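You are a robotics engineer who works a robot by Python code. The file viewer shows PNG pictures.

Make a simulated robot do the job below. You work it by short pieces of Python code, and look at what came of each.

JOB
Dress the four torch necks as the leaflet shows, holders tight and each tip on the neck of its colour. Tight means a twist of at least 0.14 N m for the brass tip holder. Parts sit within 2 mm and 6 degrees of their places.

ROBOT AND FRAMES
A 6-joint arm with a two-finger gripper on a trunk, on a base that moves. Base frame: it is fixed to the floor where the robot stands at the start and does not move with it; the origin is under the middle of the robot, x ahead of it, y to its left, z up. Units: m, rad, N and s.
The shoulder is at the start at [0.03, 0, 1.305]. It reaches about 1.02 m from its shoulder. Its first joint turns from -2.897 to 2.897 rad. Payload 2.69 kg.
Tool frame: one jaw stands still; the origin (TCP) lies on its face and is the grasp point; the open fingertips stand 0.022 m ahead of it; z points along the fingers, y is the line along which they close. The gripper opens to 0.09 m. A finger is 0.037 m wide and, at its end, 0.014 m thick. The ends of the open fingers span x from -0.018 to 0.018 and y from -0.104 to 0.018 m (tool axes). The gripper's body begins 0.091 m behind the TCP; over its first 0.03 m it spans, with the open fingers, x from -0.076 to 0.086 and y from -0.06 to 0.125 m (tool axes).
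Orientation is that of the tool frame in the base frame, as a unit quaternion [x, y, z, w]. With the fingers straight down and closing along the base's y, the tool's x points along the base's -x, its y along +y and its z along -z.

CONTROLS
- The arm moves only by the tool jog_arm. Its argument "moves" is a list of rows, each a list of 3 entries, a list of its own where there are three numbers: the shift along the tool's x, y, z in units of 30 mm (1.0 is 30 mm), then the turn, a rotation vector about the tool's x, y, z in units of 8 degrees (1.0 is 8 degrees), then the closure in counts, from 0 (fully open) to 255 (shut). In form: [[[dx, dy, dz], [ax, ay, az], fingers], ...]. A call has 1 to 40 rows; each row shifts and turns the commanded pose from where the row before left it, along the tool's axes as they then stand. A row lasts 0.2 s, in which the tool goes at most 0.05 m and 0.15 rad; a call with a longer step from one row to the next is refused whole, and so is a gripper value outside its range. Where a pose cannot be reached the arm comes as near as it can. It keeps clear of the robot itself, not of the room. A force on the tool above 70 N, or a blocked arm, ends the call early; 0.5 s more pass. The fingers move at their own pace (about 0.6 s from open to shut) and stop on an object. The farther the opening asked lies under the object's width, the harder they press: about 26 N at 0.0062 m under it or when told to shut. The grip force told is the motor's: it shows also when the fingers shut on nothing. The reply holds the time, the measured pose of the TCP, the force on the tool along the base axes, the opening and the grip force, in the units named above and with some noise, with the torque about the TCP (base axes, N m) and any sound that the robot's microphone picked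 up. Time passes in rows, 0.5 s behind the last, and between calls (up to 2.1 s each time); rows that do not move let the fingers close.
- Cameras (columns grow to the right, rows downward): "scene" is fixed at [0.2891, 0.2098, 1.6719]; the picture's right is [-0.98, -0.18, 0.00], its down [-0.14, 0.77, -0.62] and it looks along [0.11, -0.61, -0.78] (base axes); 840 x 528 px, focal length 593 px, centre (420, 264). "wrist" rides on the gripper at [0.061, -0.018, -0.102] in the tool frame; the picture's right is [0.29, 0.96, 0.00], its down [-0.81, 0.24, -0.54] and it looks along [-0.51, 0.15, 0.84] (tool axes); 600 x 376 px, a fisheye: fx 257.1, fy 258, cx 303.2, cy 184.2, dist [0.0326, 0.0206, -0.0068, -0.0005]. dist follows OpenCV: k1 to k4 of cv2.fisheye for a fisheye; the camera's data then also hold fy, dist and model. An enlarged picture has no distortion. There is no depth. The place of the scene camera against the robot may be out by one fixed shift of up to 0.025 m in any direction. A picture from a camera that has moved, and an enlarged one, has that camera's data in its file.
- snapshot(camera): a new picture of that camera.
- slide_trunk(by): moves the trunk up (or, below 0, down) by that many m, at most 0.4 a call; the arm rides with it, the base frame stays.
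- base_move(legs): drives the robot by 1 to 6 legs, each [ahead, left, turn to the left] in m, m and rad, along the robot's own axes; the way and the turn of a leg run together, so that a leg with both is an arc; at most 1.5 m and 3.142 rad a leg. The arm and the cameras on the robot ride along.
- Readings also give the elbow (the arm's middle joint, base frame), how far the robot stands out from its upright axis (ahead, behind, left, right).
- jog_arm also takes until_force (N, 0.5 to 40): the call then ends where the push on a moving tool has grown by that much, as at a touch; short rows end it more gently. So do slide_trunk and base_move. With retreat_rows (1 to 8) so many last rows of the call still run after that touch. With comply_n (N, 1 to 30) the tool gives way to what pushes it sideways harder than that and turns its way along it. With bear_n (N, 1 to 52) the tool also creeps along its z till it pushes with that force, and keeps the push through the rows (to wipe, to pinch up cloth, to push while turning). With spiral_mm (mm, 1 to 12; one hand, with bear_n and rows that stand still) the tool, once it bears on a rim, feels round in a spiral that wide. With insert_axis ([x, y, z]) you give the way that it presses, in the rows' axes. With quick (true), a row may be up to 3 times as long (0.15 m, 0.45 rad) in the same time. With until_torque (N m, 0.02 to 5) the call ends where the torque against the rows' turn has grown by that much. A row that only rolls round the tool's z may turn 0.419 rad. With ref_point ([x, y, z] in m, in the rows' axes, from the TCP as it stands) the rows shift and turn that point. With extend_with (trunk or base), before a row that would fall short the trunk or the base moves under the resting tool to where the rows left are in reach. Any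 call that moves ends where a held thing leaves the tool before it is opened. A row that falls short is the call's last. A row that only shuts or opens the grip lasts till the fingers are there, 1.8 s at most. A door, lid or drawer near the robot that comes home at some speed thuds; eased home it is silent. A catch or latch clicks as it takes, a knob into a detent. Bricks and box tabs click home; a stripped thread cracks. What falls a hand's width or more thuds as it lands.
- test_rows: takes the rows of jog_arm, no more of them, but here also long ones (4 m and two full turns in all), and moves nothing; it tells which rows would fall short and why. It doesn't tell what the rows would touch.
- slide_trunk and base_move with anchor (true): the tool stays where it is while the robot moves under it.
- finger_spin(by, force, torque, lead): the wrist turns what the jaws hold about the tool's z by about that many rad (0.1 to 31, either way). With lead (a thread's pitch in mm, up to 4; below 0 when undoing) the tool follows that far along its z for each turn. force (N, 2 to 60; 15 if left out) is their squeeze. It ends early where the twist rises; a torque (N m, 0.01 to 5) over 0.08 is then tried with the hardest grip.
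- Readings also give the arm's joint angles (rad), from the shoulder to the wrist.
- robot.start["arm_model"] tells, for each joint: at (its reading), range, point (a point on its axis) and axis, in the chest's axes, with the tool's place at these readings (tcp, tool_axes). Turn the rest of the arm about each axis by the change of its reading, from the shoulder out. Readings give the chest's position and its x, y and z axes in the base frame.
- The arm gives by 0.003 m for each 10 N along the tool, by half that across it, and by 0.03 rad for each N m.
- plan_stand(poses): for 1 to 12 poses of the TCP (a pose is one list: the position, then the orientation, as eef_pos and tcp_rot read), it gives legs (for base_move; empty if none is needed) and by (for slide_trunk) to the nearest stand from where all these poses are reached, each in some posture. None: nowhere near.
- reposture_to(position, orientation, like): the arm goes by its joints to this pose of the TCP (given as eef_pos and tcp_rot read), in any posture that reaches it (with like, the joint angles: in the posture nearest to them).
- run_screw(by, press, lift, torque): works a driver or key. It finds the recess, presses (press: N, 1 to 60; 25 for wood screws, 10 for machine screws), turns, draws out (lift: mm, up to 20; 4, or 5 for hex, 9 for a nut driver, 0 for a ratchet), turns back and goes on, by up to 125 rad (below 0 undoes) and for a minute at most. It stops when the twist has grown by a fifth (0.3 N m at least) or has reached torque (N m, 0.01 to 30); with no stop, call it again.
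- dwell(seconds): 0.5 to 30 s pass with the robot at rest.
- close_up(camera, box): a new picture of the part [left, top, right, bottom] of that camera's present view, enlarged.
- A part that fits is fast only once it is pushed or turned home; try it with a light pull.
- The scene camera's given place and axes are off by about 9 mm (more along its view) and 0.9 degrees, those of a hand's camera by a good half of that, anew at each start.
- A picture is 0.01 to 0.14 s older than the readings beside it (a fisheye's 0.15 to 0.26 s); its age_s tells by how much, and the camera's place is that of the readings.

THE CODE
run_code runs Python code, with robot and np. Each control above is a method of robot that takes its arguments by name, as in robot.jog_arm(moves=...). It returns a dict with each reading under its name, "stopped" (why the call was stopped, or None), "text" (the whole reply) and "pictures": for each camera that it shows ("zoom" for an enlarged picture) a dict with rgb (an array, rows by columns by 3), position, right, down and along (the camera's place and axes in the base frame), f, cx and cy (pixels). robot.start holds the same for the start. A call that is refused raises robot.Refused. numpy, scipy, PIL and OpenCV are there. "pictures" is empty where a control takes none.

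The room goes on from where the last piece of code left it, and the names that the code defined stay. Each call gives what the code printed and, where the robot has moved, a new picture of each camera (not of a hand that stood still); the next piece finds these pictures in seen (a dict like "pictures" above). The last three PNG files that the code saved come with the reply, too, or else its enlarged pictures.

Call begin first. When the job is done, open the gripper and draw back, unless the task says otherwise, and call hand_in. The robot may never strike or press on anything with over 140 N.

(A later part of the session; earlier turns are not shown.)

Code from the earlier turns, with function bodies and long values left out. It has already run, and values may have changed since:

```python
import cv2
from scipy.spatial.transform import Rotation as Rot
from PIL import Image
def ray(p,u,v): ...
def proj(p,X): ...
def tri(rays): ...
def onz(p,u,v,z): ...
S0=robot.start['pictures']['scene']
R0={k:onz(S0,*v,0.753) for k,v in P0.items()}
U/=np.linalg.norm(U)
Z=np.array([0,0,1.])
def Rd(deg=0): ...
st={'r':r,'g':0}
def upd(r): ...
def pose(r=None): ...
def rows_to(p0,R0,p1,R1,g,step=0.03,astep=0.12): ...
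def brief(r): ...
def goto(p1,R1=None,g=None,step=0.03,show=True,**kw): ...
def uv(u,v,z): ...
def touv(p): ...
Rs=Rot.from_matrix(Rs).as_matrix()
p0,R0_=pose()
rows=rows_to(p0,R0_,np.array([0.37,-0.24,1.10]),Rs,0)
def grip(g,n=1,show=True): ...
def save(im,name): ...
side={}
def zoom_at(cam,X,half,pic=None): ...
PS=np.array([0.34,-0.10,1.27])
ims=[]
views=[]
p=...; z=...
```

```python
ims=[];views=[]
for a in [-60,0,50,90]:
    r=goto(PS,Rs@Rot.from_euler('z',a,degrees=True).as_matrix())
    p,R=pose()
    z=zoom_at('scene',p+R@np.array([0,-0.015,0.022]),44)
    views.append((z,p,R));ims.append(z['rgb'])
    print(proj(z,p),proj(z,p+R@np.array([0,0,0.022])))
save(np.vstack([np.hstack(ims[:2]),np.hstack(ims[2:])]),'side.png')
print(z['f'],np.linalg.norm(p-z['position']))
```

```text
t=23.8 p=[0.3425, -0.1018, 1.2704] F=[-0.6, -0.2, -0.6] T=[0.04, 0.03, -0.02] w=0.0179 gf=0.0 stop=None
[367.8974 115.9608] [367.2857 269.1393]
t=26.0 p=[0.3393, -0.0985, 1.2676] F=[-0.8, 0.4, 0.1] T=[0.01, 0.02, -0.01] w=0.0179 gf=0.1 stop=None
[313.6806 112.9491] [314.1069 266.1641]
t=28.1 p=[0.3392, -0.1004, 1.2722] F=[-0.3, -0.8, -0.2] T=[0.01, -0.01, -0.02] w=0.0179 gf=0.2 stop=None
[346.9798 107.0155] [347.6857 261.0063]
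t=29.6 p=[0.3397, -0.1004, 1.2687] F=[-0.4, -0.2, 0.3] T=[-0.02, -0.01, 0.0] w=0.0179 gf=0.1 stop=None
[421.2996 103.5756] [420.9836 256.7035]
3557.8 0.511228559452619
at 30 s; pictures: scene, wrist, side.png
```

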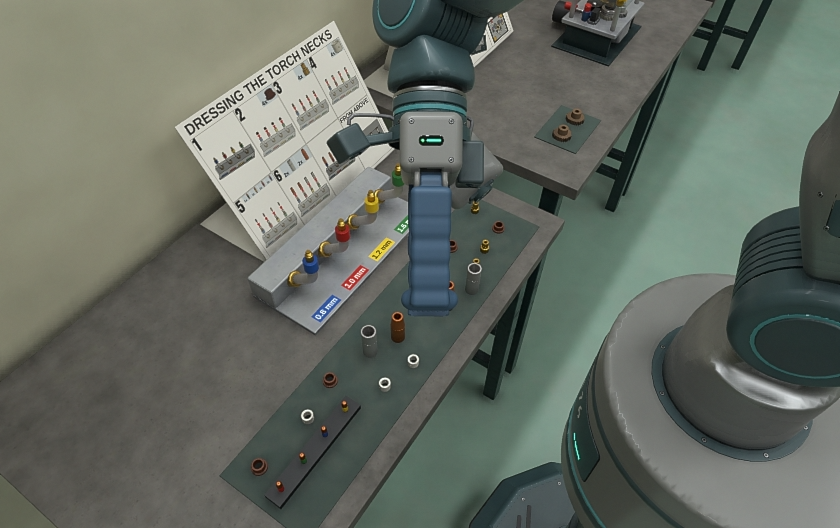

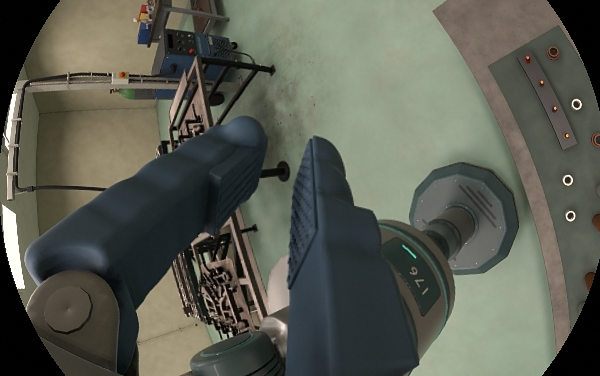

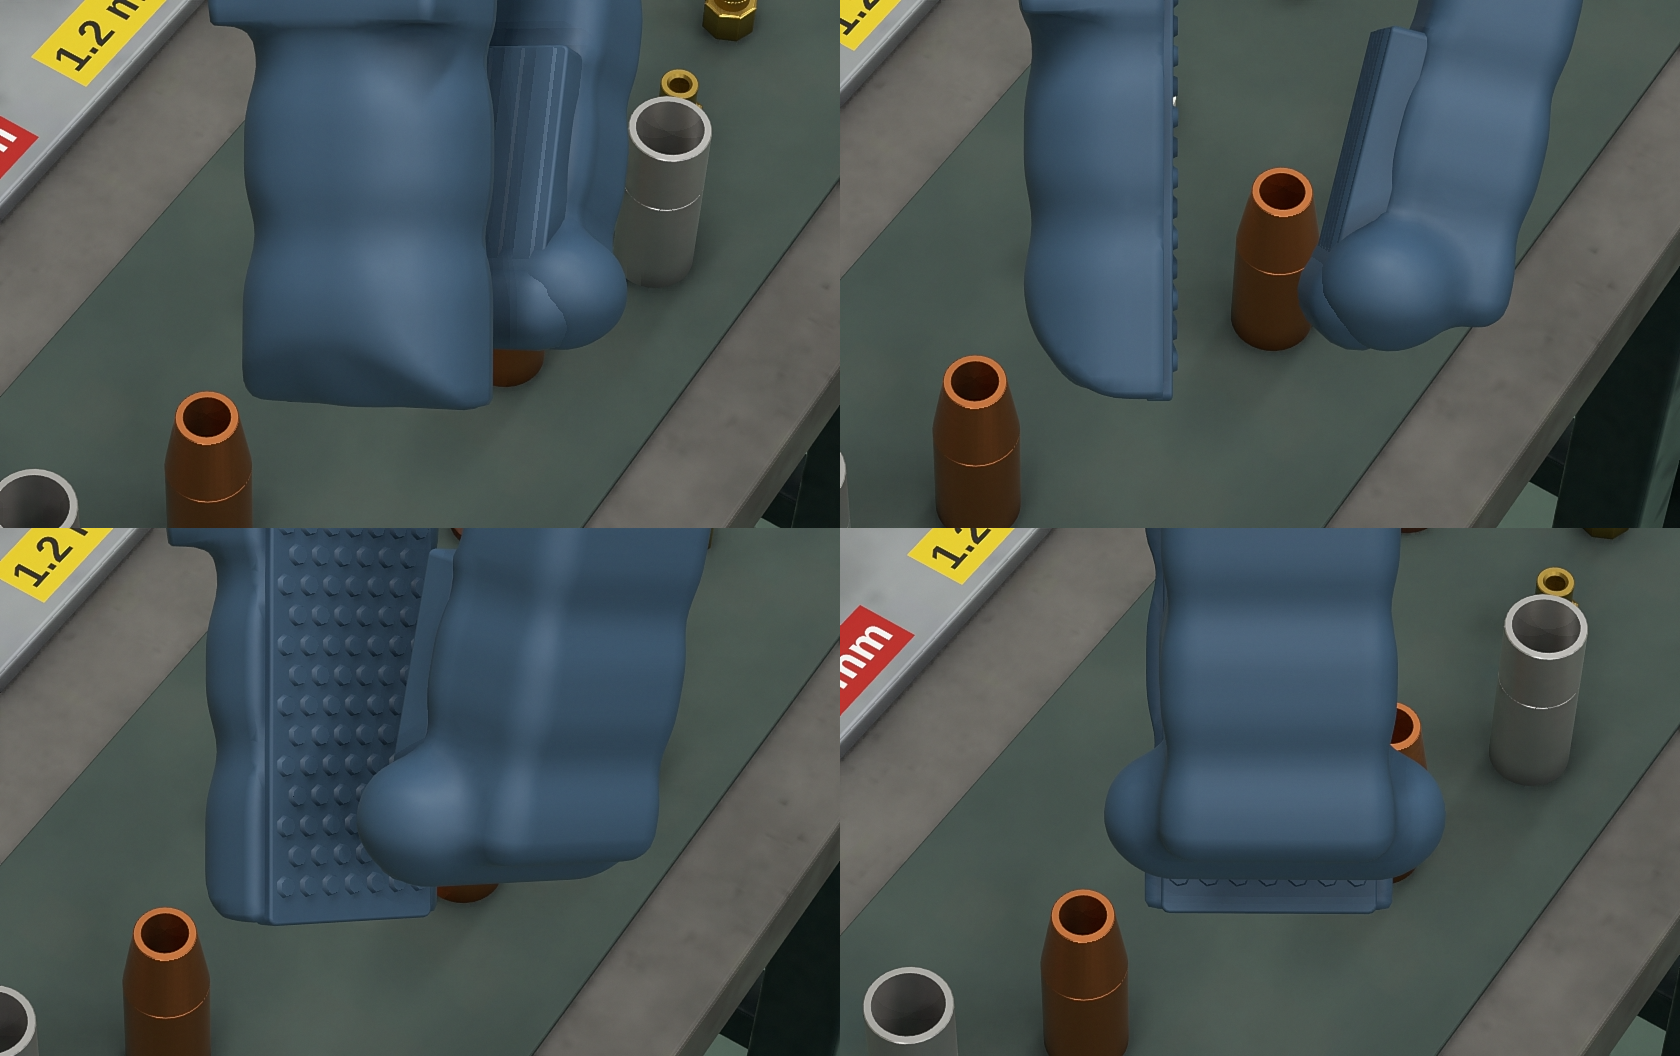

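```python
r=goto(uv(0.48,-0.2,1.10),Rd(0),g=0)
r=goto(uv(0.50,-0.38,0.93),Rd(0))
import time
L=[]
for i in range(8):
    if i<4: r=upd(robot.dwell(seconds=0.5))
    else: r=grip(0,show=False)
    s=robot.snapshot(camera='wrist');w=s['pictures']['wrist']
    g=cv2.cvtColor(w['rgb'],cv2.COLOR_RGB2GRAY).astype(np.float32)[10:130,150:450]
    if i==0:g0=g
    sh=cv2.phaseCorrelate(g0,g)[0]
    print(r['eef_pos'],r['tcp_rot'],w['position'],w['along'],np.round(sh,2),r['joint angles'])
print(s['text'])
```

```text
t=35.1 p=[0.3665, -0.3737, 1.0999] F=[-0.4, -0.3, -1.0] T=[0.03, 0.02, 0.0] w=0.0899 gf=0.0 stop=None
t=37.4 p=[0.3087, -0.5449, 0.928] F=[-0.3, 0.1, -0.1] T=[0.01, 0.01, -0.04] w=0.0894 gf=0.1 stop=None
[0.3086, -0.5448, 0.9269] [0.2, 0.98, 0.001, 0.001] [ 0.2447 -0.5374  1.03  ] [ 0.5357 -0.0579 -0.8424] [0. 0.] [0.88, 0.777, 0.0, 2.021, 0.014, 0.34, -0.487]
[0.3086, -0.5447, 0.927] [0.2, 0.98, 0.001, 0.001] [ 0.2447 -0.5373  1.0301] [ 0.5356 -0.0579 -0.8425] [-0.2  -0.06] [0.878, 0.777, 0.0, 2.021, 0.014, 0.34, -0.487]
[0.3086, -0.5447, 0.927] [0.2, 0.98, 0.001, 0.001] [ 0.2447 -0.5373  1.0301] [ 0.5357 -0.0579 -0.8425] [-0.21 -0.1 ] [0.878, 0.777, 0.0, 2.021, 0.014, 0.34, -0.487]
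[0.3086, -0.5446, 0.927] [0.2, 0.98, 0.001, 0.001] [ 0.2447 -0.5373  1.0301] [ 0.5356 -0.0579 -0.8425] [-0.26 -0.04] [0.878, 0.777, 0.0, 2.021, 0.014, 0.34, -0.487]
[0.3086, -0.5447, 0.927] [0.2, 0.98, 0.001, 0.001] [ 0.2447 -0.5373  1.0301] [ 0.5356 -0.0579 -0.8425] [-0.19 -0.09] [0.878, 0.777, 0.0, 2.021, 0.014, 0.34, -0.487]
[0.3086, -0.5447, 0.927] [0.2, 0.98, 0.001, 0.001] [ 0.2447 -0.5373  1.0301] [ 0.5356 -0.0579 -0.8425] [-0.23 -0.04] [0.878, 0.777, 0.0, 2.021, 0.014, 0.34, -0.487]
[0.3086, -0.5447, 0.927] [0.2, 0.98, 0.001, 0.001] [ 0.2447 -0.5373  1.0301] [ 0.5356 -0.0579 -0.8425] [-0.21 -0.07] [0.878, 0.777, 0.0, 2.021, 0.014, 0.34, -0.487]
[0.3086, -0.5446, 0.927] [0.2, 0.98, 0.001, 0.001] [ 0.2447 -0.5373  1.0301] [ 0.5356 -0.0579 -0.8425] [-0.26 -0.05] [0.878, 0.777, 0.0, 2.021, 0.014, 0.34, -0.487]
taken
at 41 s; pictures: scene, wrist
```

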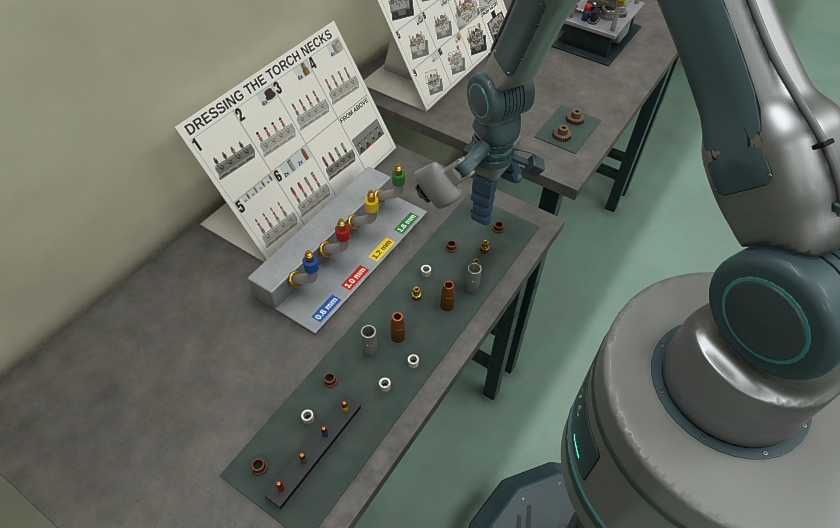

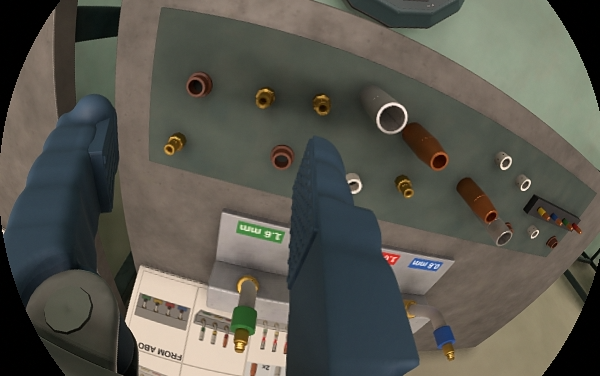

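```python
HT={'i':0.014,'h':0.028,'d':0.014,'n':0.065,'t':0.028}
TZ=0.75
EST={k:np.array([v[0],v[1],TZ+HT[k[0]]]) for k,v in R0.items()}
def visible(pic,X):
    d=np.array(X)-pic['position']
    if d@pic['along']/np.linalg.norm(d)<np.cos(np.radians(50)):return False
    u,v=proj(pic,X)
    if not(25<u<575 and 20<v<356):return False
    if v>125 and u>278 and u<345+(v-125)*0.4:return False
    if v>85 and u<135:return False
    return True
VIEWS=[]
def look(names,half=50,est=None):
    est=est or EST
    w=robot.snapshot(camera='wrist')['pictures']['wrist']
    out={}
    for k in names:
        if visible(w,est[k]):
            out[k]=zoom_at('wrist',est[k],half,w)
    VIEWS.append({'w':w,'z':out,'r':{a:b for a,b in st['r'].items() if a!='pictures'}})
    return out
def Rt(yaw=0,tx=0,ty=0): return Rd(yaw)@Rot.from_euler('x',tx,degrees=True).as_matrix()@Rot.from_euler('y',ty,degrees=True).as_matrix()
def settle(s=0.5): return upd(robot.dwell(seconds=s))
grp=['h1','i1','i2','h2','h3','nS1','d1','h4','nC1']
for (u,v,z,R) in [(0.50,-0.38,0.90,Rt(0)),(0.55,-0.33,0.88,Rt(0)),(0.55,-0.42,0.87,Rt(0)),(0.53,-0.36,0.88,Rt(60)),(0.50,-0.33,0.88,Rt(110)),(0.52,-0.40,0.88,Rt(-60)),(0.48,-0.38,0.88,Rt(0,0,-20)),(0.52,-0.30,0.89,Rt(0,20,0))]:
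    goto(uv(u,v,z),R);settle()
    o=look(grp);print(list(o))
def sheet(ims,n=4,sz=300,name='sheet.png'):
    ims=[cv2.resize(np.ascontiguousarray(i),(sz,int(sz*i.shape[0]/i.shape[1])),interpolation=cv2.INTER_AREA) for i in ims]
    h=max(i.shape[0] for i in ims)
    ims=[np.pad(i,((0,h-i.shape[0]),(0,0),(0,0))) for i in ims]
    while len(ims)%n:ims.append(np.zeros_like(ims[0]))
    save(np.vstack([np.hstack(ims[i:i+n]) for i in range(0,len(ims),n)]),name)
sheet([v['w']['rgb'] for v in VIEWS],3,500)
sheet([z['rgb'] for z in VIEWS[1]['z'].values()],4,400,'s2.png')
```

```text
t=41.3 p=[0.3101, -0.5455, 0.9013] F=[0.4, 0.2, 0.3] T=[-0.01, 0.0, 0.03] w=0.0899 gf=0.0 stop=None
['h1', 'i1', 'h2', 'h3', 'nS1', 'h4', 'nC1']
t=42.8 p=[0.3753, -0.5209, 0.8783] F=[-0.7, -0.1, 0.1] T=[-0.01, -0.01, 0.01] w=0.0899 gf=0.1 stop=None
['i1', 'i2', 'h2', 'h3', 'nS1', 'h4', 'nC1']
t=44.3 p=[0.3406, -0.6014, 0.8701] F=[-0.3, -0.4, -0.6] T=[-0.02, -0.01, -0.02] w=0.0894 gf=0.0 stop=None
['h1', 'i1', 'i2', 'h2', 'h3', 'nS1', 'd1', 'h4', 'nC1']
t=47.2 p=[0.3465, -0.5397, 0.8812] F=[-0.4, -0.1, 0.1] T=[0.02, -0.01, 0.01] w=0.09 gf=0.0 stop=None
['i2', 'h2', 'h3', 'nS1']
t=49.6 p=[0.33, -0.5, 0.8817] F=[-0.1, -0.5, -0.8] T=[0.0, 0.0, 0.01] w=0.09 gf=0.1 stop=None
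['i2', 'h2', 'h3', 'd1', 'h4', 'nC1']
t=55.5 p=[0.3184, -0.5728, 0.8785] F=[0.4, -0.5, -0.5] T=[0.0, 0.01, 0.06] w=0.09 gf=0.1 stop=None
['h1', 'i1', 'i2', 'h2', 'h3', 'd1']
t=57.7 p=[0.3063, -0.5608, 0.8792] F=[0.2, 0.2, -0.4] T=[0.04, 0.01, 0.04] w=0.09 gf=0.0 stop=None
['h1', 'i1', 'h2', 'h3', 'nS1', 'd1', 'h4', 'nC1']
t=59.5 p=[0.3069, -0.5564, 0.8798] F=[-0.3, -0.4, -0.6] T=[0.02, 0.0, 0.01] w=0.09 gf=0.0 stop=None
['h1', 'i1', 'h2', 'h3', 'nS1', 'd1', 'h4', 'nC1']
at 60 s; pictures: scene, wrist, sheet.png, s2.png
```

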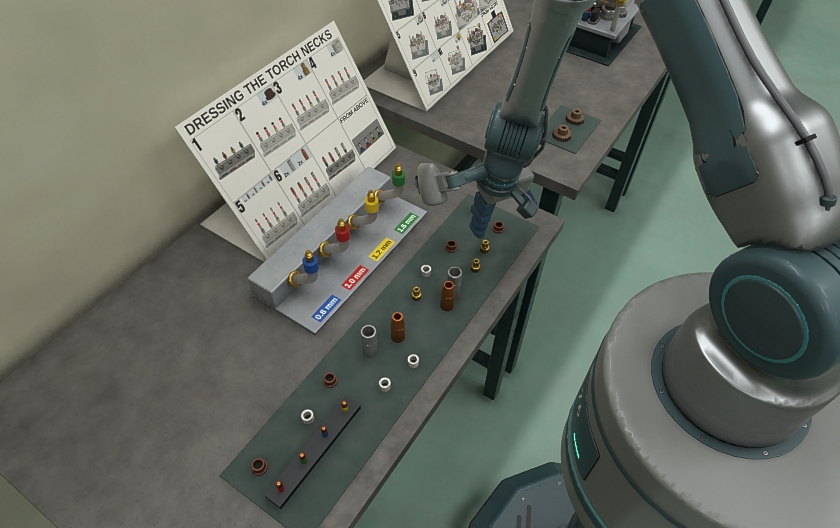

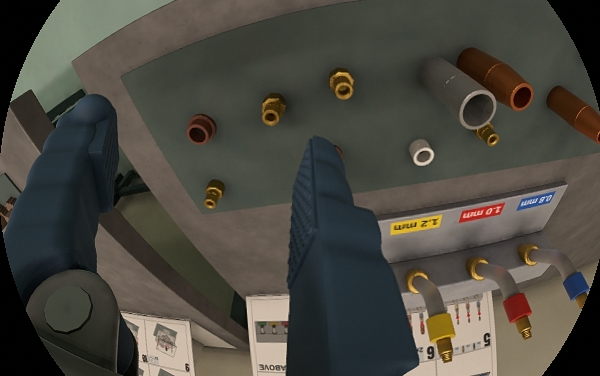

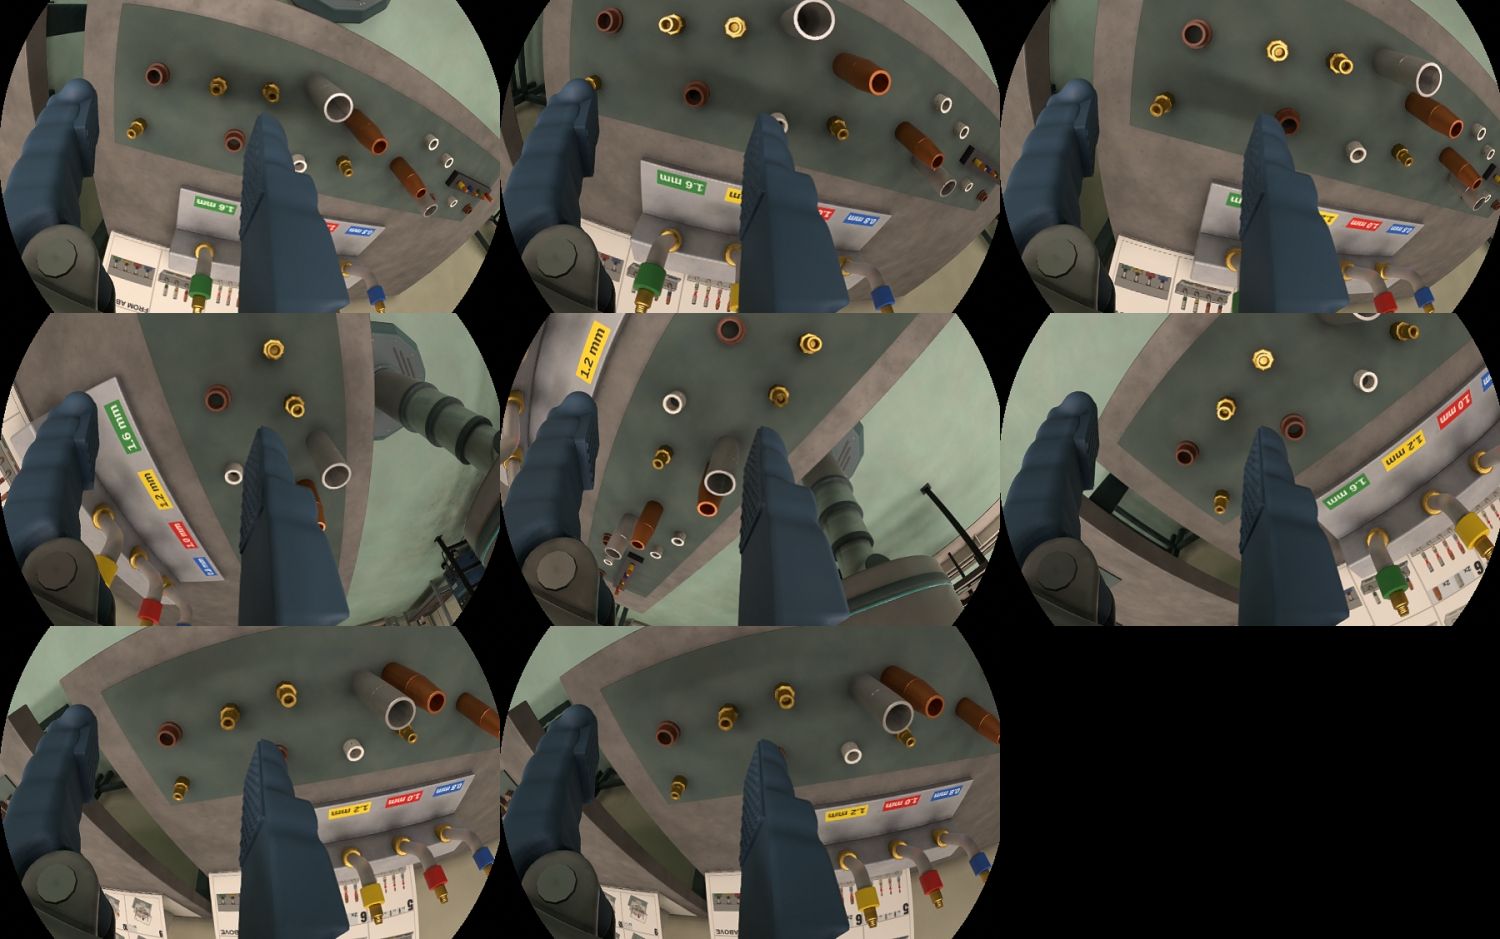

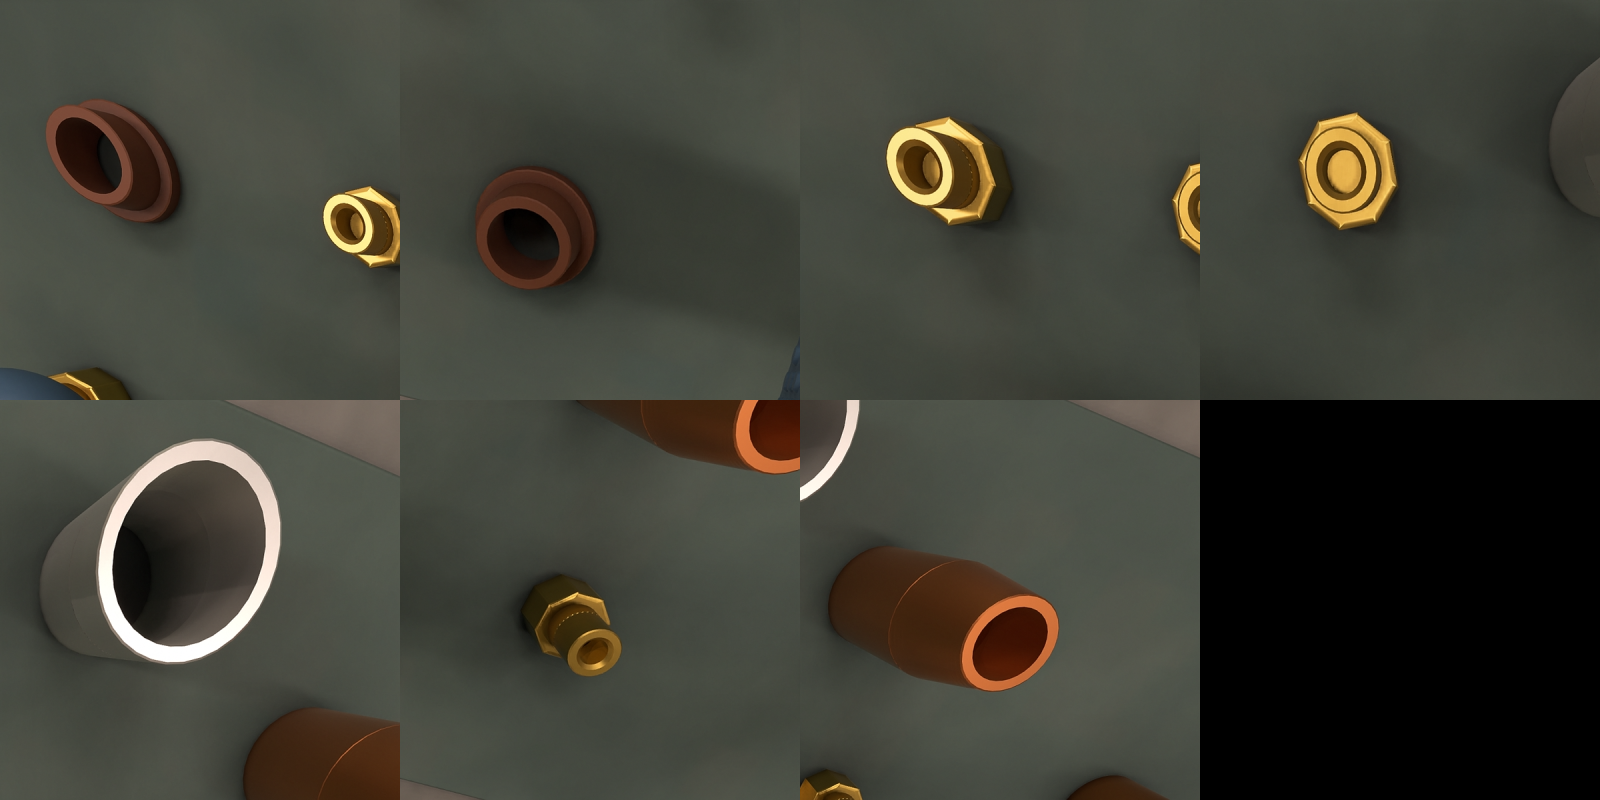

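```python
for v in VIEWS: print(v['r']['eef_pos'],v['r']['tcp_rot'],v['r']['joint angles'],v['r']['elbow'],v['r']['trunk travel left (down, up)'])
print(st['r']['text'])
r=robot.close_up(camera='scene',box=[400,190,540,320])
r=robot.close_up(camera='wrist',box=[400,20,560,180])
```

```text
[0.3101, -0.5455, 0.9016] [0.2, 0.98, 0.001, 0.001] [0.878, 0.841, 0.0, 1.998, 0.016, 0.298, -0.489] [0.2128, -0.4292, 1.4868] [-0.314, 0.226]
[0.3757, -0.521, 0.8781] [0.204, 0.979, 0.0, -0.003] [0.744, 0.923, 0.0, 1.885, -0.002, 0.335, -0.33] [0.255, -0.4082, 1.457] [-0.314, 0.226]
[0.3405, -0.6011, 0.8702] [0.199, 0.98, -0.001, -0.001] [0.897, 0.977, 0.0, 1.763, -0.003, 0.398, -0.492] [0.224, -0.4567, 1.4391] [-0.314, 0.226]
[0.3464, -0.5394, 0.8811] [-0.313, 0.95, 0.0, 0.004] [0.817, 0.906, 0.0, 1.92, 0.019, 0.311, -1.471] [0.2342, -0.4273, 1.4679] [-0.314, 0.226]
[0.33, -0.5001, 0.8815] [-0.687, 0.726, 0.002, -0.002] [0.782, 0.871, 0.0, 2.042, -0.009, 0.23, -2.286] [0.2389, -0.4129, 1.4769] [-0.314, 0.226]
[0.3184, -0.5726, 0.8783] [0.664, 0.748, 0.0, 0.002] [0.899, 0.92, 0.0, 1.894, 0.005, 0.321, 0.55] [0.2149, -0.4455, 1.4605] [-0.314, 0.226]
[0.3065, -0.5605, 0.8794] [0.453, 0.888, -0.02, 0.08] [0.915, 0.873, 0.0, 2.073, 0.831, 0.044, -0.798] [0.2077, -0.4403, 1.4757] [-0.314, 0.226]
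[0.3072, -0.5561, 0.88] [0.445, 0.892, -0.024, 0.079] [0.904, 0.873, 0.0, 2.079, 0.764, 0.031, -0.74] [0.2075, -0.4393, 1.4763] [-0.314, 0.226]
time_s: 60.0
eef_pos: [0.3072, -0.5561, 0.88]
tcp_rot: [0.445, 0.892, -0.024, 0.079]
contact_force: [-0.1, 0.0, 0.6]
mean force: [-0.05, -0.11, -0.26]
torque: [0.0, 0.02, -0.03]
gripper_width: 0.09
grasp_force: 0.1
joint angles: [0.904, 0.873, 0.0, 2.079, 0.764, 0.031, -0.74]
elbow: [0.2075, -0.4393, 1.4763]
trunk travel left (down, up): [-0.314, 0.226]
robot x, y, heading: [-0.0294, -0.1747, -0.0]
stands out: [0.473, 0.27, 0.27, 0.459]
chest position: [-0.0259, -0.1797, 1.2445]
chest axes: [[1.0, 0.0015, -0.0022], [-0.0015, 1.0, 0.0023], [0.0022, -0.0023, 1.0]]
at 60 s; pictures: 149_zoom.png, 150_zoom.png
```

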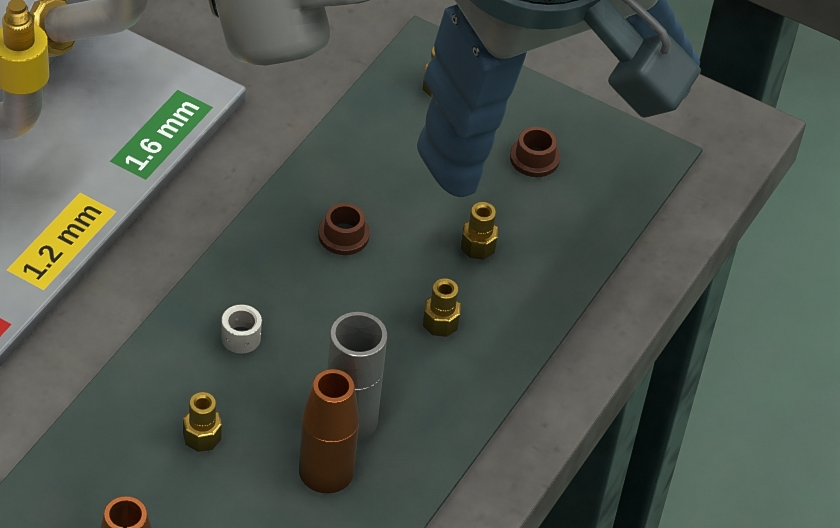

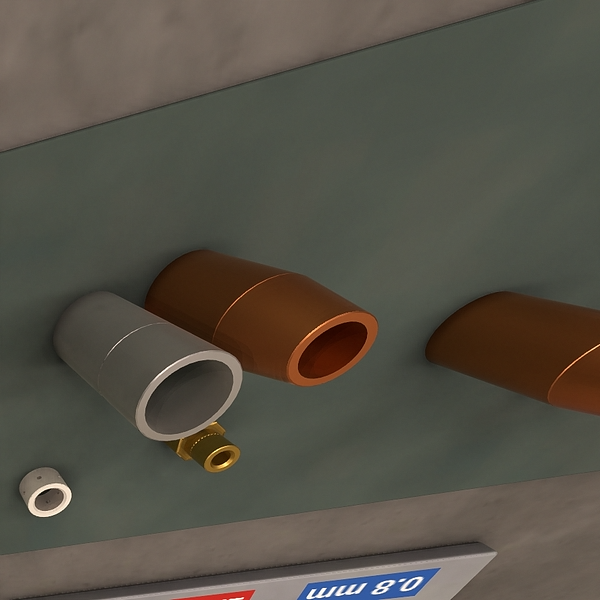

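```python
def rect(pic,X0,half=0.02,res=0.0001,e1=None,e2=None):
    e1=np.array([1.,0,0]) if e1 is None else e1; e2=np.array([0,1.,0]) if e2 is None else e2
    n=int(round(half/res));a=np.arange(-n,n+1)*res
    A,B=np.meshgrid(a,a)
    P=X0+A[...,None]*e1+B[...,None]*e2-pic['position']
    c0,c1,c2=P@pic['right'],P@pic['down'],P@pic['along']
    mx=(pic['cx']+pic['f']*c0/c2).astype(np.float32);my=(pic['cy']+pic['f']*c1/c2).astype(np.float32)
    return cv2.remap(pic['rgb'],mx,my,cv2.INTER_CUBIC,borderMode=cv2.BORDER_REPLICATE)
sc=1.2
obs={'nS1':[(0,338,107),(1,314,19),(2,429,78),(3,336,162),(4,220,168)],'nC1':[(0,380,146),(1,379,81),(2,455,132),(4,207,196)],'i1':[(0,156,76),(1,108,20),(2,195,33),(5,186,142)],'h2':[(0,218,90),(1,168,25),(2,277,50),(3,274,36),(5,225,96)],'d1':[(2,358,154),(3,234,164),(4,172,91),(5,369,69)]}
for k,o in obs.items():
    X,e=tri([ray(VIEWS[i]['w'],u*sc,v*sc) for i,u,v in o]);print(k,X,touv(X),e)
X=tri([ray(VIEWS[i]['w'],u*sc,v*sc) for i,u,v in obs['nS1']])[0]
print([proj(VIEWS[i]['w'],X) for i in (5,6,7)])
save(np.hstack([VIEWS[4]['w']['rgb'],VIEWS[5]['w']['rgb']]),'a.png')
```

```text
nS1 [ 0.3169 -0.4697  0.8426] [ 0.4764 -0.3068  0.8426] [0.0069, 0.0108, 0.0075, 0.0066, 0.0304]
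nC1 [ 0.3505 -0.4295  0.8487] [ 0.4913 -0.2566  0.8487] [0.0015, 0.003, 0.0025, 0.002]
i1 [ 0.273  -0.6402  0.7933] [ 0.5032 -0.4808  0.7933] [0.0013, 0.0003, 0.001, 0.0015]
h2 [ 0.2956 -0.5776  0.802 ] [ 0.4993 -0.4144  0.802 ] [0.0023, 0.0019, 0.0011, 0.0019, 0.0035]
d1 [ 0.4047 -0.4956  0.7922] [ 0.5672 -0.296   0.7922] [0.0003, 0.0007, 0.0009, 0.0012]
[array([384.6929, -20.8788]), array([447.2237,  74.0021]), array([449.2174,  76.161 ])]
at 60 s; pictures: a.png
```

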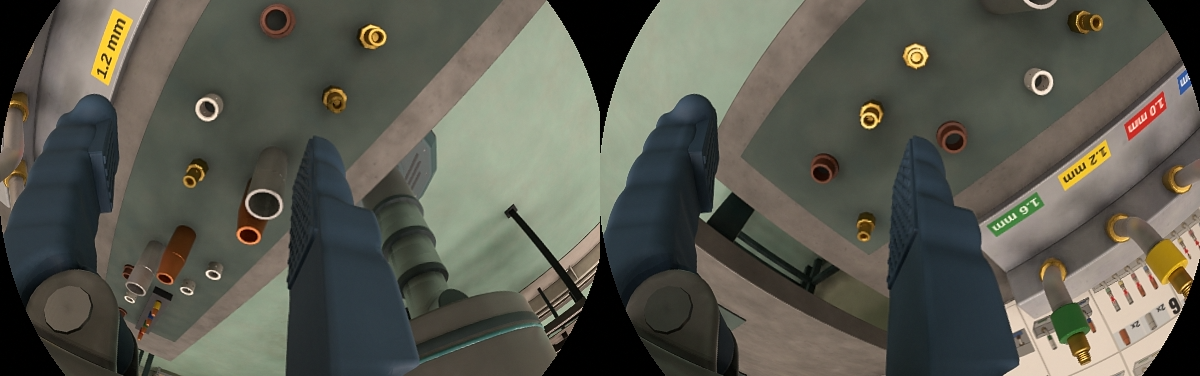

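```python
r=upd(robot.slide_trunk(by=0.17));print(brief(r))
p,R=pose()
rows=rows_to(p,R,p+0.04*U+0.02*Z,Rd(0),0)
print(robot.test_rows(moves=rows)['text'])
r=upd(robot.slide_trunk(by=-0.15,anchor=True));print(r['text'])
```

```text
t=62.6 p=[0.3067, -0.5557, 1.0486] F=[-0.3, -0.7, 0.3] T=[0.01, -0.01, -0.01] w=0.09 gf=0.1 stop=None
every row is in reach
time_s: 65.4
eef_pos: [0.307, -0.5557, 1.0505]
tcp_rot: [0.444, 0.892, -0.025, 0.08]
contact_force: [-0.5, 0.1, 0.2]
torque: [-0.01, 0.02, -0.02]
gripper_width: 0.09
grasp_force: 0.0
joint angles: [0.906, 0.518, 0.0, 2.138, 0.07, 0.318, -0.044]
elbow: [0.1456, -0.3613, 1.598]
trunk travel left (down, up): [-0.334, 0.206]
robot x, y, heading: [-0.0294, -0.1747, -0.0]
stands out: [0.472, 0.27, 0.27, 0.458]
chest position: [-0.0275, -0.1785, 1.2663]
chest axes: [[1.0, 0.0015, -0.0019], [-0.0015, 1.0, 0.0019], [0.0019, -0.0019, 1.0]]
at 65 s; pictures: scene, wrist
```

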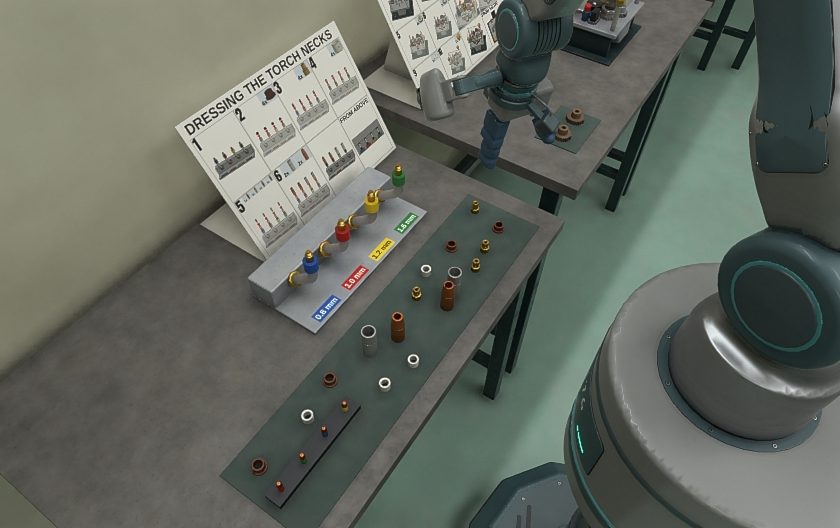

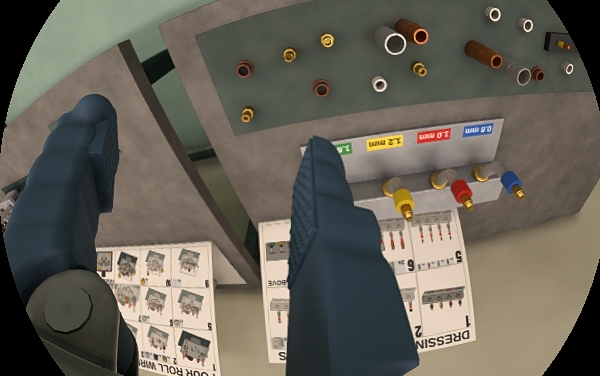

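```python
r=goto(uv(0.52,-0.38,1.06),Rd(0))
r=upd(robot.slide_trunk(by=-0.17,anchor=True));print(r['text'])
from scipy.ndimage import map_coordinates, gaussian_filter
from scipy.optimize import least_squares
def circfit(P):
    c=P.mean(0);r=np.linalg.norm(P-c,axis=1).mean()
    f=lambda x:np.linalg.norm(P-x[:2],axis=1)-x[2]
    s=least_squares(f,[*c,r],loss='cauchy',f_scale=0.7)
    return s.x,np.median(np.abs(f(s.x)))
def ringfit(pic,X0,rr,pol,search=0.008,res=0.0001,chan=None,e1=None,e2=None):
    """rr=(rmin,rmax); pol=+1: brighter outward"""
    half=search+rr[1]+0.002
    im=rect(pic,X0,half,res,e1,e2);n=im.shape[0]//2
    g=im.astype(np.float32)@np.array(chan if chan is not None else [0.7,0.3,0],np.float32)
    g=gaussian_filter(np.log(g+15),1.2)
    gy,gx=np.gradient(g);m=np.hypot(gx,gy);s=1/(m+0.02);gxn,gyn=(gx*s).astype(np.float32),(gy*s).astype(np.float32)
    best=(-9,)
    for r in np.arange(rr[0]/res,rr[1]/res+.1,1.5):
        k=int(r+2);yy,xx=np.mgrid[-k:k+1,-k:k+1];d=np.hypot(xx,yy)+1e-9
        w=np.exp(-0.5*((d-r)/1.0)**2);w/=w.sum()
        sc=pol*(cv2.filter2D(gxn,-1,(w*xx/d).astype(np.float32))+cv2.filter2D(gyn,-1,(w*yy/d).astype(np.float32)))
        q=int(search/res);sub=sc[n-q:n+q+1,n-q:n+q+1]
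        i,j=np.unravel_index(sub.argmax(),sub.shape)
        if sub[i,j]>best[0]:best=(sub[i,j],j+n-q,i+n-q,r)
    sc,cx,cy,r=best
    th=np.linspace(0,2*np.pi,72,endpoint=False);t=np.arange(-4,4.01,0.25)
    for it in range(2):
        xs=cx+np.outer(np.cos(th),r+t);ys=cy+np.outer(np.sin(th),r+t)
        pr=pol*(map_coordinates(gx,[ys,xs],order=1)*np.cos(th)[:,None]+map_coordinates(gy,[ys,xs],order=1)*np.sin(th)[:,None])
        k=pr.argmax(1);ok=pr.max(1)>0.008
        P=np.c_[xs[np.arange(72),k],ys[np.arange(72),k]][ok]
        if len(P)<10: return None
        (cx,cy,r),e=circfit(P)
    e1=np.array([1.,0,0]) if e1 is None else e1; e2=np.array([0,1.,0]) if e2 is None else e2
    X=X0+(cx-n)*res*e1+(cy-n)*res*e2
    vis=im.copy();cv2.circle(vis,(int(cx*16),int(cy*16)),int(r*16),(0,255,0),1,cv2.LINE_AA,4)
    return dict(X=X,r=r*res,score=sc,err=e*res,uv=proj(pic,X),vis=vis)
TZ=0.78
EST={k:np.array([v[0]-0.003,v[1]-0.009,TZ+HT[k[0]]]) for k,v in R0.items()}
RR={'i':((0.006,0.008),1),'h':((0.0048,0.0068),-1),'d':((0.008,0.0105),-1),'nS':((0.009,0.0115),1),'nC':((0.0055,0.008),1)}
def rr(k): return RR[k[:2]] if k[0]=='n' else RR[k[0]]
OBS=[];vis=[]
for i,v in enumerate(VIEWS):
    for k,z in v['z'].items():
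        if k=='nS1' and i>3:continue
        f=ringfit(z,EST[k],*rr(k))
        if f is None:continue
        f.update(k=k,i=i,pic=z);OBS.append(f)
        im=cv2.resize(f['vis'],(160,160),interpolation=cv2.INTER_AREA);cv2.putText(im,f"{i}{k} {f['score']:.2f}",(2,12),0,0.45,(255,255,255));vis.append(im)
sheet(vis,10,160)
```

```text
t=66.9 p=[0.3288, -0.5541, 1.0574] F=[-0.3, 0.5, -0.5] T=[-0.02, -0.04, 0.01] w=0.09 gf=0.0 stop=None
time_s: 69.9
eef_pos: [0.3287, -0.5534, 1.0597]
tcp_rot: [0.203, 0.979, -0.001, -0.001]
contact_force: [-0.1, 0.3, 0.9]
torque: [0.0, 0.02, -0.01]
gripper_width: 0.09
grasp_force: 0.1
joint angles: [0.857, 0.312, 0.0, 1.834, -0.002, 0.993, -0.447]
elbow: [0.1046, -0.2998, 1.4712]
trunk travel left (down, up): [-0.164, 0.376]
robot x, y, heading: [-0.0294, -0.1747, -0.0]
stands out: [0.488, 0.27, 0.27, 0.484]
chest position: [-0.0269, -0.1773, 1.0964]
chest axes: [[1.0, 0.0015, -0.0019], [-0.0015, 1.0, 0.0017], [0.0019, -0.0017, 1.0]]
at 70 s; pictures: scene, wrist, sheet.png
```

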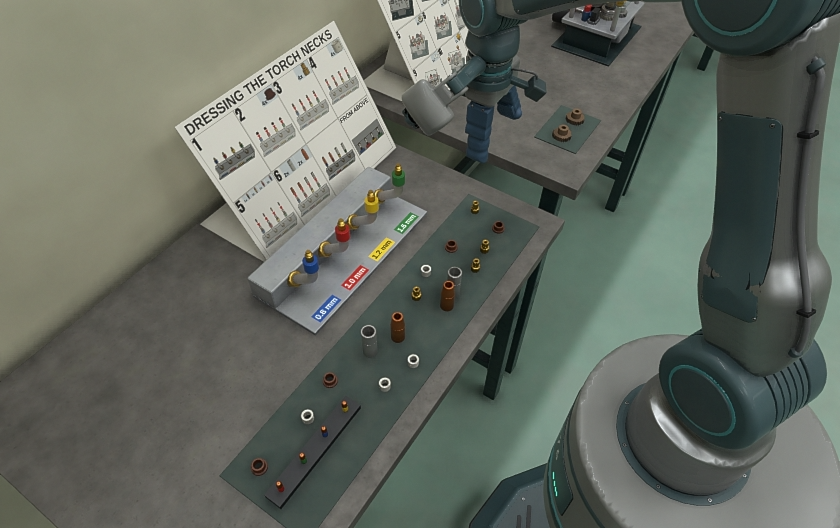

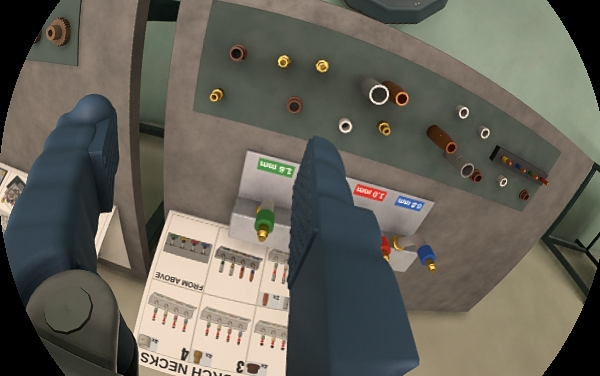

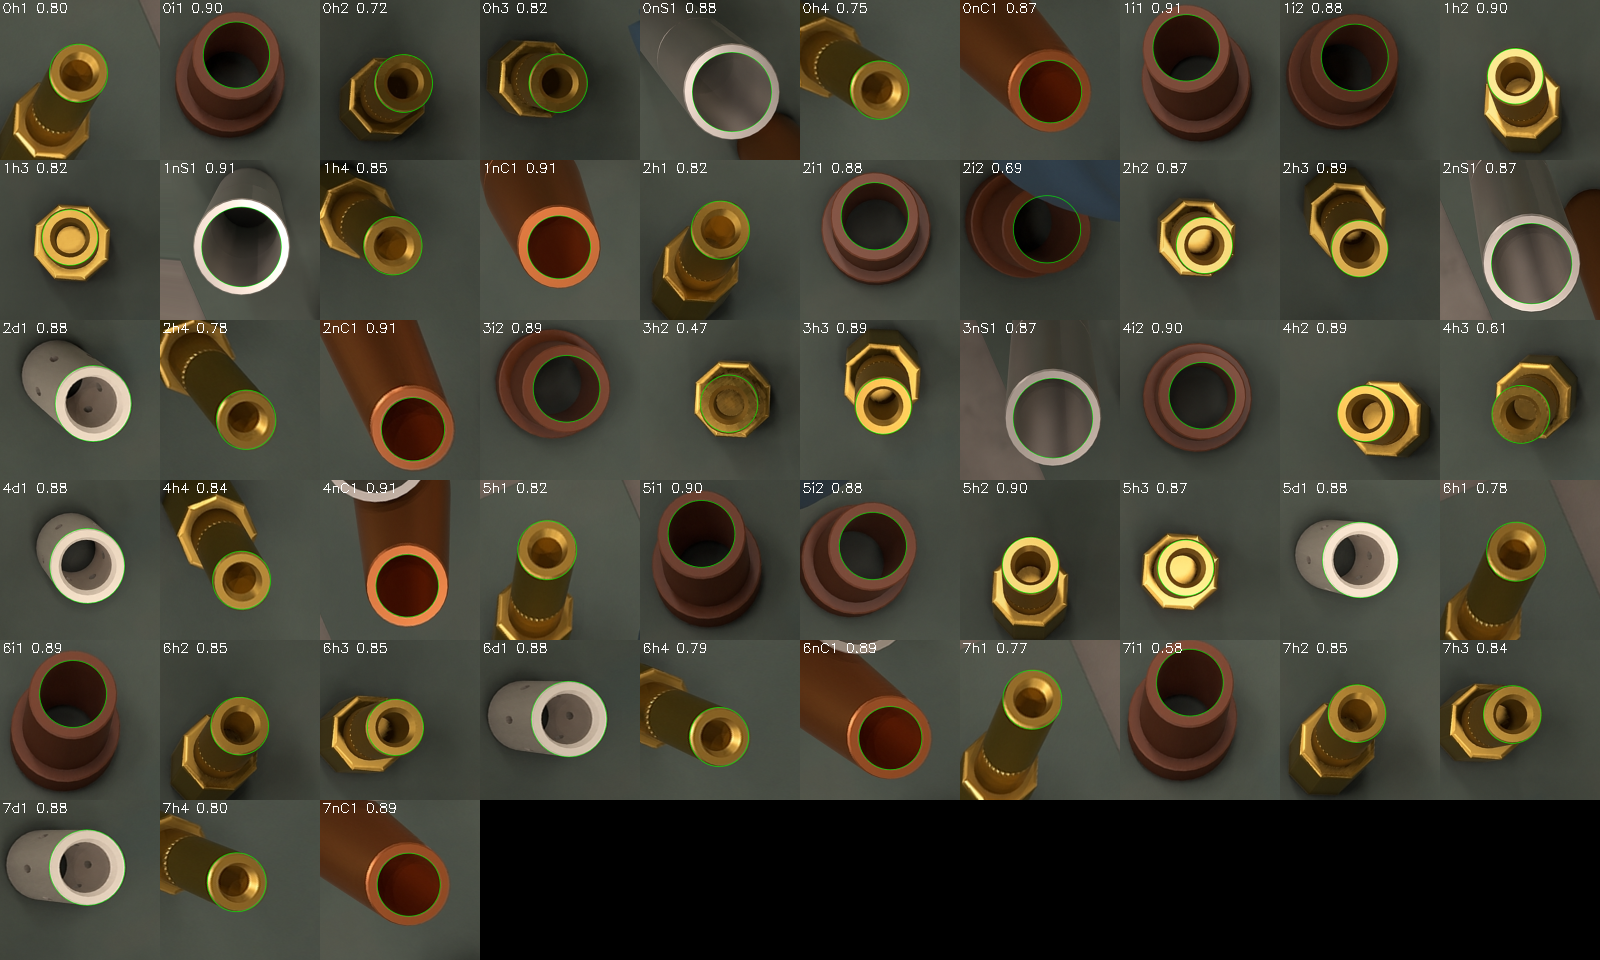

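```python
def goto(p1,R1=None,g=None,step=0.03,show=True,check=True,**kw):
    p0,R0=pose()
    if R1 is None:R1=R0
    if g is not None: st['g']=g
    p1=np.array(p1,float)
    rows=rows_to(p0,R0,p1,R1,st['g'],step)
    r=upd(robot.jog_arm(moves=rows,**kw))
    if show: print(brief(r))
    if check and not kw:
        p,R=pose()
        if r['stopped'] or np.linalg.norm(p-p1)>0.008:
            print(r['text']);raise RuntimeError('move fell short')
    return r
grp2=[k for k in grp if k!='nS1']
for (u,v,z,R) in [(0.52,-0.38,0.93,Rt(0,0,25)),(0.53,-0.38,0.93,Rt(0,0,-20)),(0.52,-0.36,0.93,Rt(0,25,10)),(0.52,-0.36,0.93,Rt(0,-25,10)),(0.52,-0.38,0.93,Rt(0,0,0))]:
    goto(uv(u,v,z),R);settle()
    o=look(grp2);print(list(o),st['r']['joint angles'])
    for k,zz in o.items():
        f=ringfit(zz,EST[k],*rr(k))
        if f is None:continue
        f.update(k=k,i=len(VIEWS)-1,pic=zz);OBS.append(f)
def corr(pic,x=None):
    x=CAL if x is None else x
    Rc=np.column_stack([pic['right'],pic['down'],pic['along']]);Rc=Rot.from_matrix(Rc).as_matrix()
    q=dict(pic);q['position']=pic['position']+Rc@x[:3]
    Rn=Rc@Rot.from_rotvec(x[3:6]).as_matrix()
    q['right'],q['down'],q['along']=Rn.T
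    return q
good=[o for o in OBS if o['score']>0.72]
names=sorted({o['k'] for o in good})
def res(x):
    out=[]
    for o in good:
        X=x[6+3*names.index(o['k']):][:3]
        oo,d=ray(corr(o['pic'],x),*o['uv'])
        out.append(np.cross(X-oo,d))
    return np.concatenate(out)*1000
x0=np.r_[np.zeros(6),np.concatenate([EST[k] for k in names])]
s=least_squares(res,x0,loss='soft_l1',f_scale=0.2,x_scale=0.001)
CAL=s.x[:6].copy();print(CAL*1000)
e=np.linalg.norm(res(s.x).reshape(-1,3),axis=1);print(np.round(e,2))
J=s.jac;print('sd',np.sqrt(np.diag(np.linalg.inv(J.T@J)))[:9]*0.15*1000)
for i,k in enumerate(names):
    EST[k]=s.x[6+3*i:9+3*i].copy();print(k,EST[k],touv(EST[k]))
```

```text
t=72.0 p=[0.3303, -0.555, 0.9272] F=[0.9, -0.5, 0.3] T=[0.0, -0.03, 0.01] w=0.09 gf=0.0 stop=None
['h1', 'i1', 'h2', 'h4', 'nC1'] [0.785, 0.712, 0.0, 1.628, -0.164, 1.215, -0.29]
t=74.4 p=[0.3359, -0.5585, 0.9308] F=[0.5, -0.5, -0.6] T=[-0.03, 0.03, 0.01] w=0.09 gf=0.0 stop=None
['h1', 'i2', 'h3', 'd1', 'h4', 'nC1'] [0.93, 0.415, 0.0, 2.161, 0.586, 0.304, -1.065]
t=76.5 p=[0.3346, -0.5354, 0.9312] F=[-0.2, 0.1, 0.0] T=[0.02, -0.03, -0.03] w=0.09 gf=0.1 stop=None
['h1', 'i1', 'h2', 'h3', 'd1', 'h4', 'nC1'] [0.609, 0.539, 0.0, 1.97, -0.641, 0.829, 0.325]
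t=79.6 p=[0.3352, -0.5369, 0.9291] F=[0.2, 0.3, 0.1] T=[-0.01, -0.02, 0.03] w=0.09 gf=0.0 stop=None
['i1', 'i2', 'h2', 'h3', 'nC1'] [0.953, 0.679, 0.0, 1.702, 0.29, 1.168, -0.757]
t=81.3 p=[0.3277, -0.5532, 0.9301] F=[-0.3, 0.4, 0.4] T=[0.03, 0.02, -0.01] w=0.0896 gf=0.1 stop=None
['h1', 'i1', 'h2', 'h3', 'd1', 'h4', 'nC1'] [0.859, 0.496, 0.0, 1.957, 0.003, 0.686, -0.447]
[ 2.6632 -1.7343  3.3881 -0.6321  0.5955 -8.3255]
[0.72 0.77 0.98 0.89 0.76 0.88 0.88 0.06 0.08 0.25 0.19 0.25 0.06 0.06 0.69 0.41 0.46 0.4  0.3  0.52 0.57 0.31 0.29 0.56 0.82 0.57 0.08 0.4  0.05
 0.05 0.06 0.35 0.42 0.17 0.59 0.6  0.91 0.94 1.37 1.43 1.24 1.26 1.24 1.25 1.15 1.28 1.61 1.53 1.27 0.71 0.61 0.45 0.25 0.38 0.27 0.53 0.55 0.35
 0.42 0.43 0.91 0.71 0.55 0.73 0.76 0.7  0.79 0.73 0.66 0.82 0.7  0.69 0.15 0.37 0.38 0.43 0.45 0.39]
sd [0.1844 0.2189 0.182  0.854  0.8157 0.7442 0.3051 0.2055 0.4435]
d1 [ 0.4001 -0.4969  0.7967] [ 0.5635 -0.299   0.7967]
h1 [ 0.3285 -0.6786  0.8098] [ 0.5693 -0.4942  0.8098]
h2 [ 0.2963 -0.5755  0.8086] [ 0.4991 -0.4122  0.8086]
h3 [ 0.3085 -0.5245  0.8084] [ 0.4902 -0.3605  0.8084]
h4 [ 0.4071 -0.4373  0.8088] [ 0.5465 -0.2415  0.8088]
i1 [ 0.2751 -0.6386  0.7965] [ 0.5045 -0.4785  0.7965]
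i2 [ 0.3621 -0.5695  0.7961] [ 0.5572 -0.3808  0.7961]
nC1 [ 0.3485 -0.4292  0.8472] [ 0.4894 -0.2572  0.8472]
nS1 [ 0.3084 -0.4747  0.8469] [ 0.4705 -0.3147  0.8469]
at 82 s; pictures: scene, wrist, 200_zoom.png, 201_zoom.png, 202_zoom.png
```

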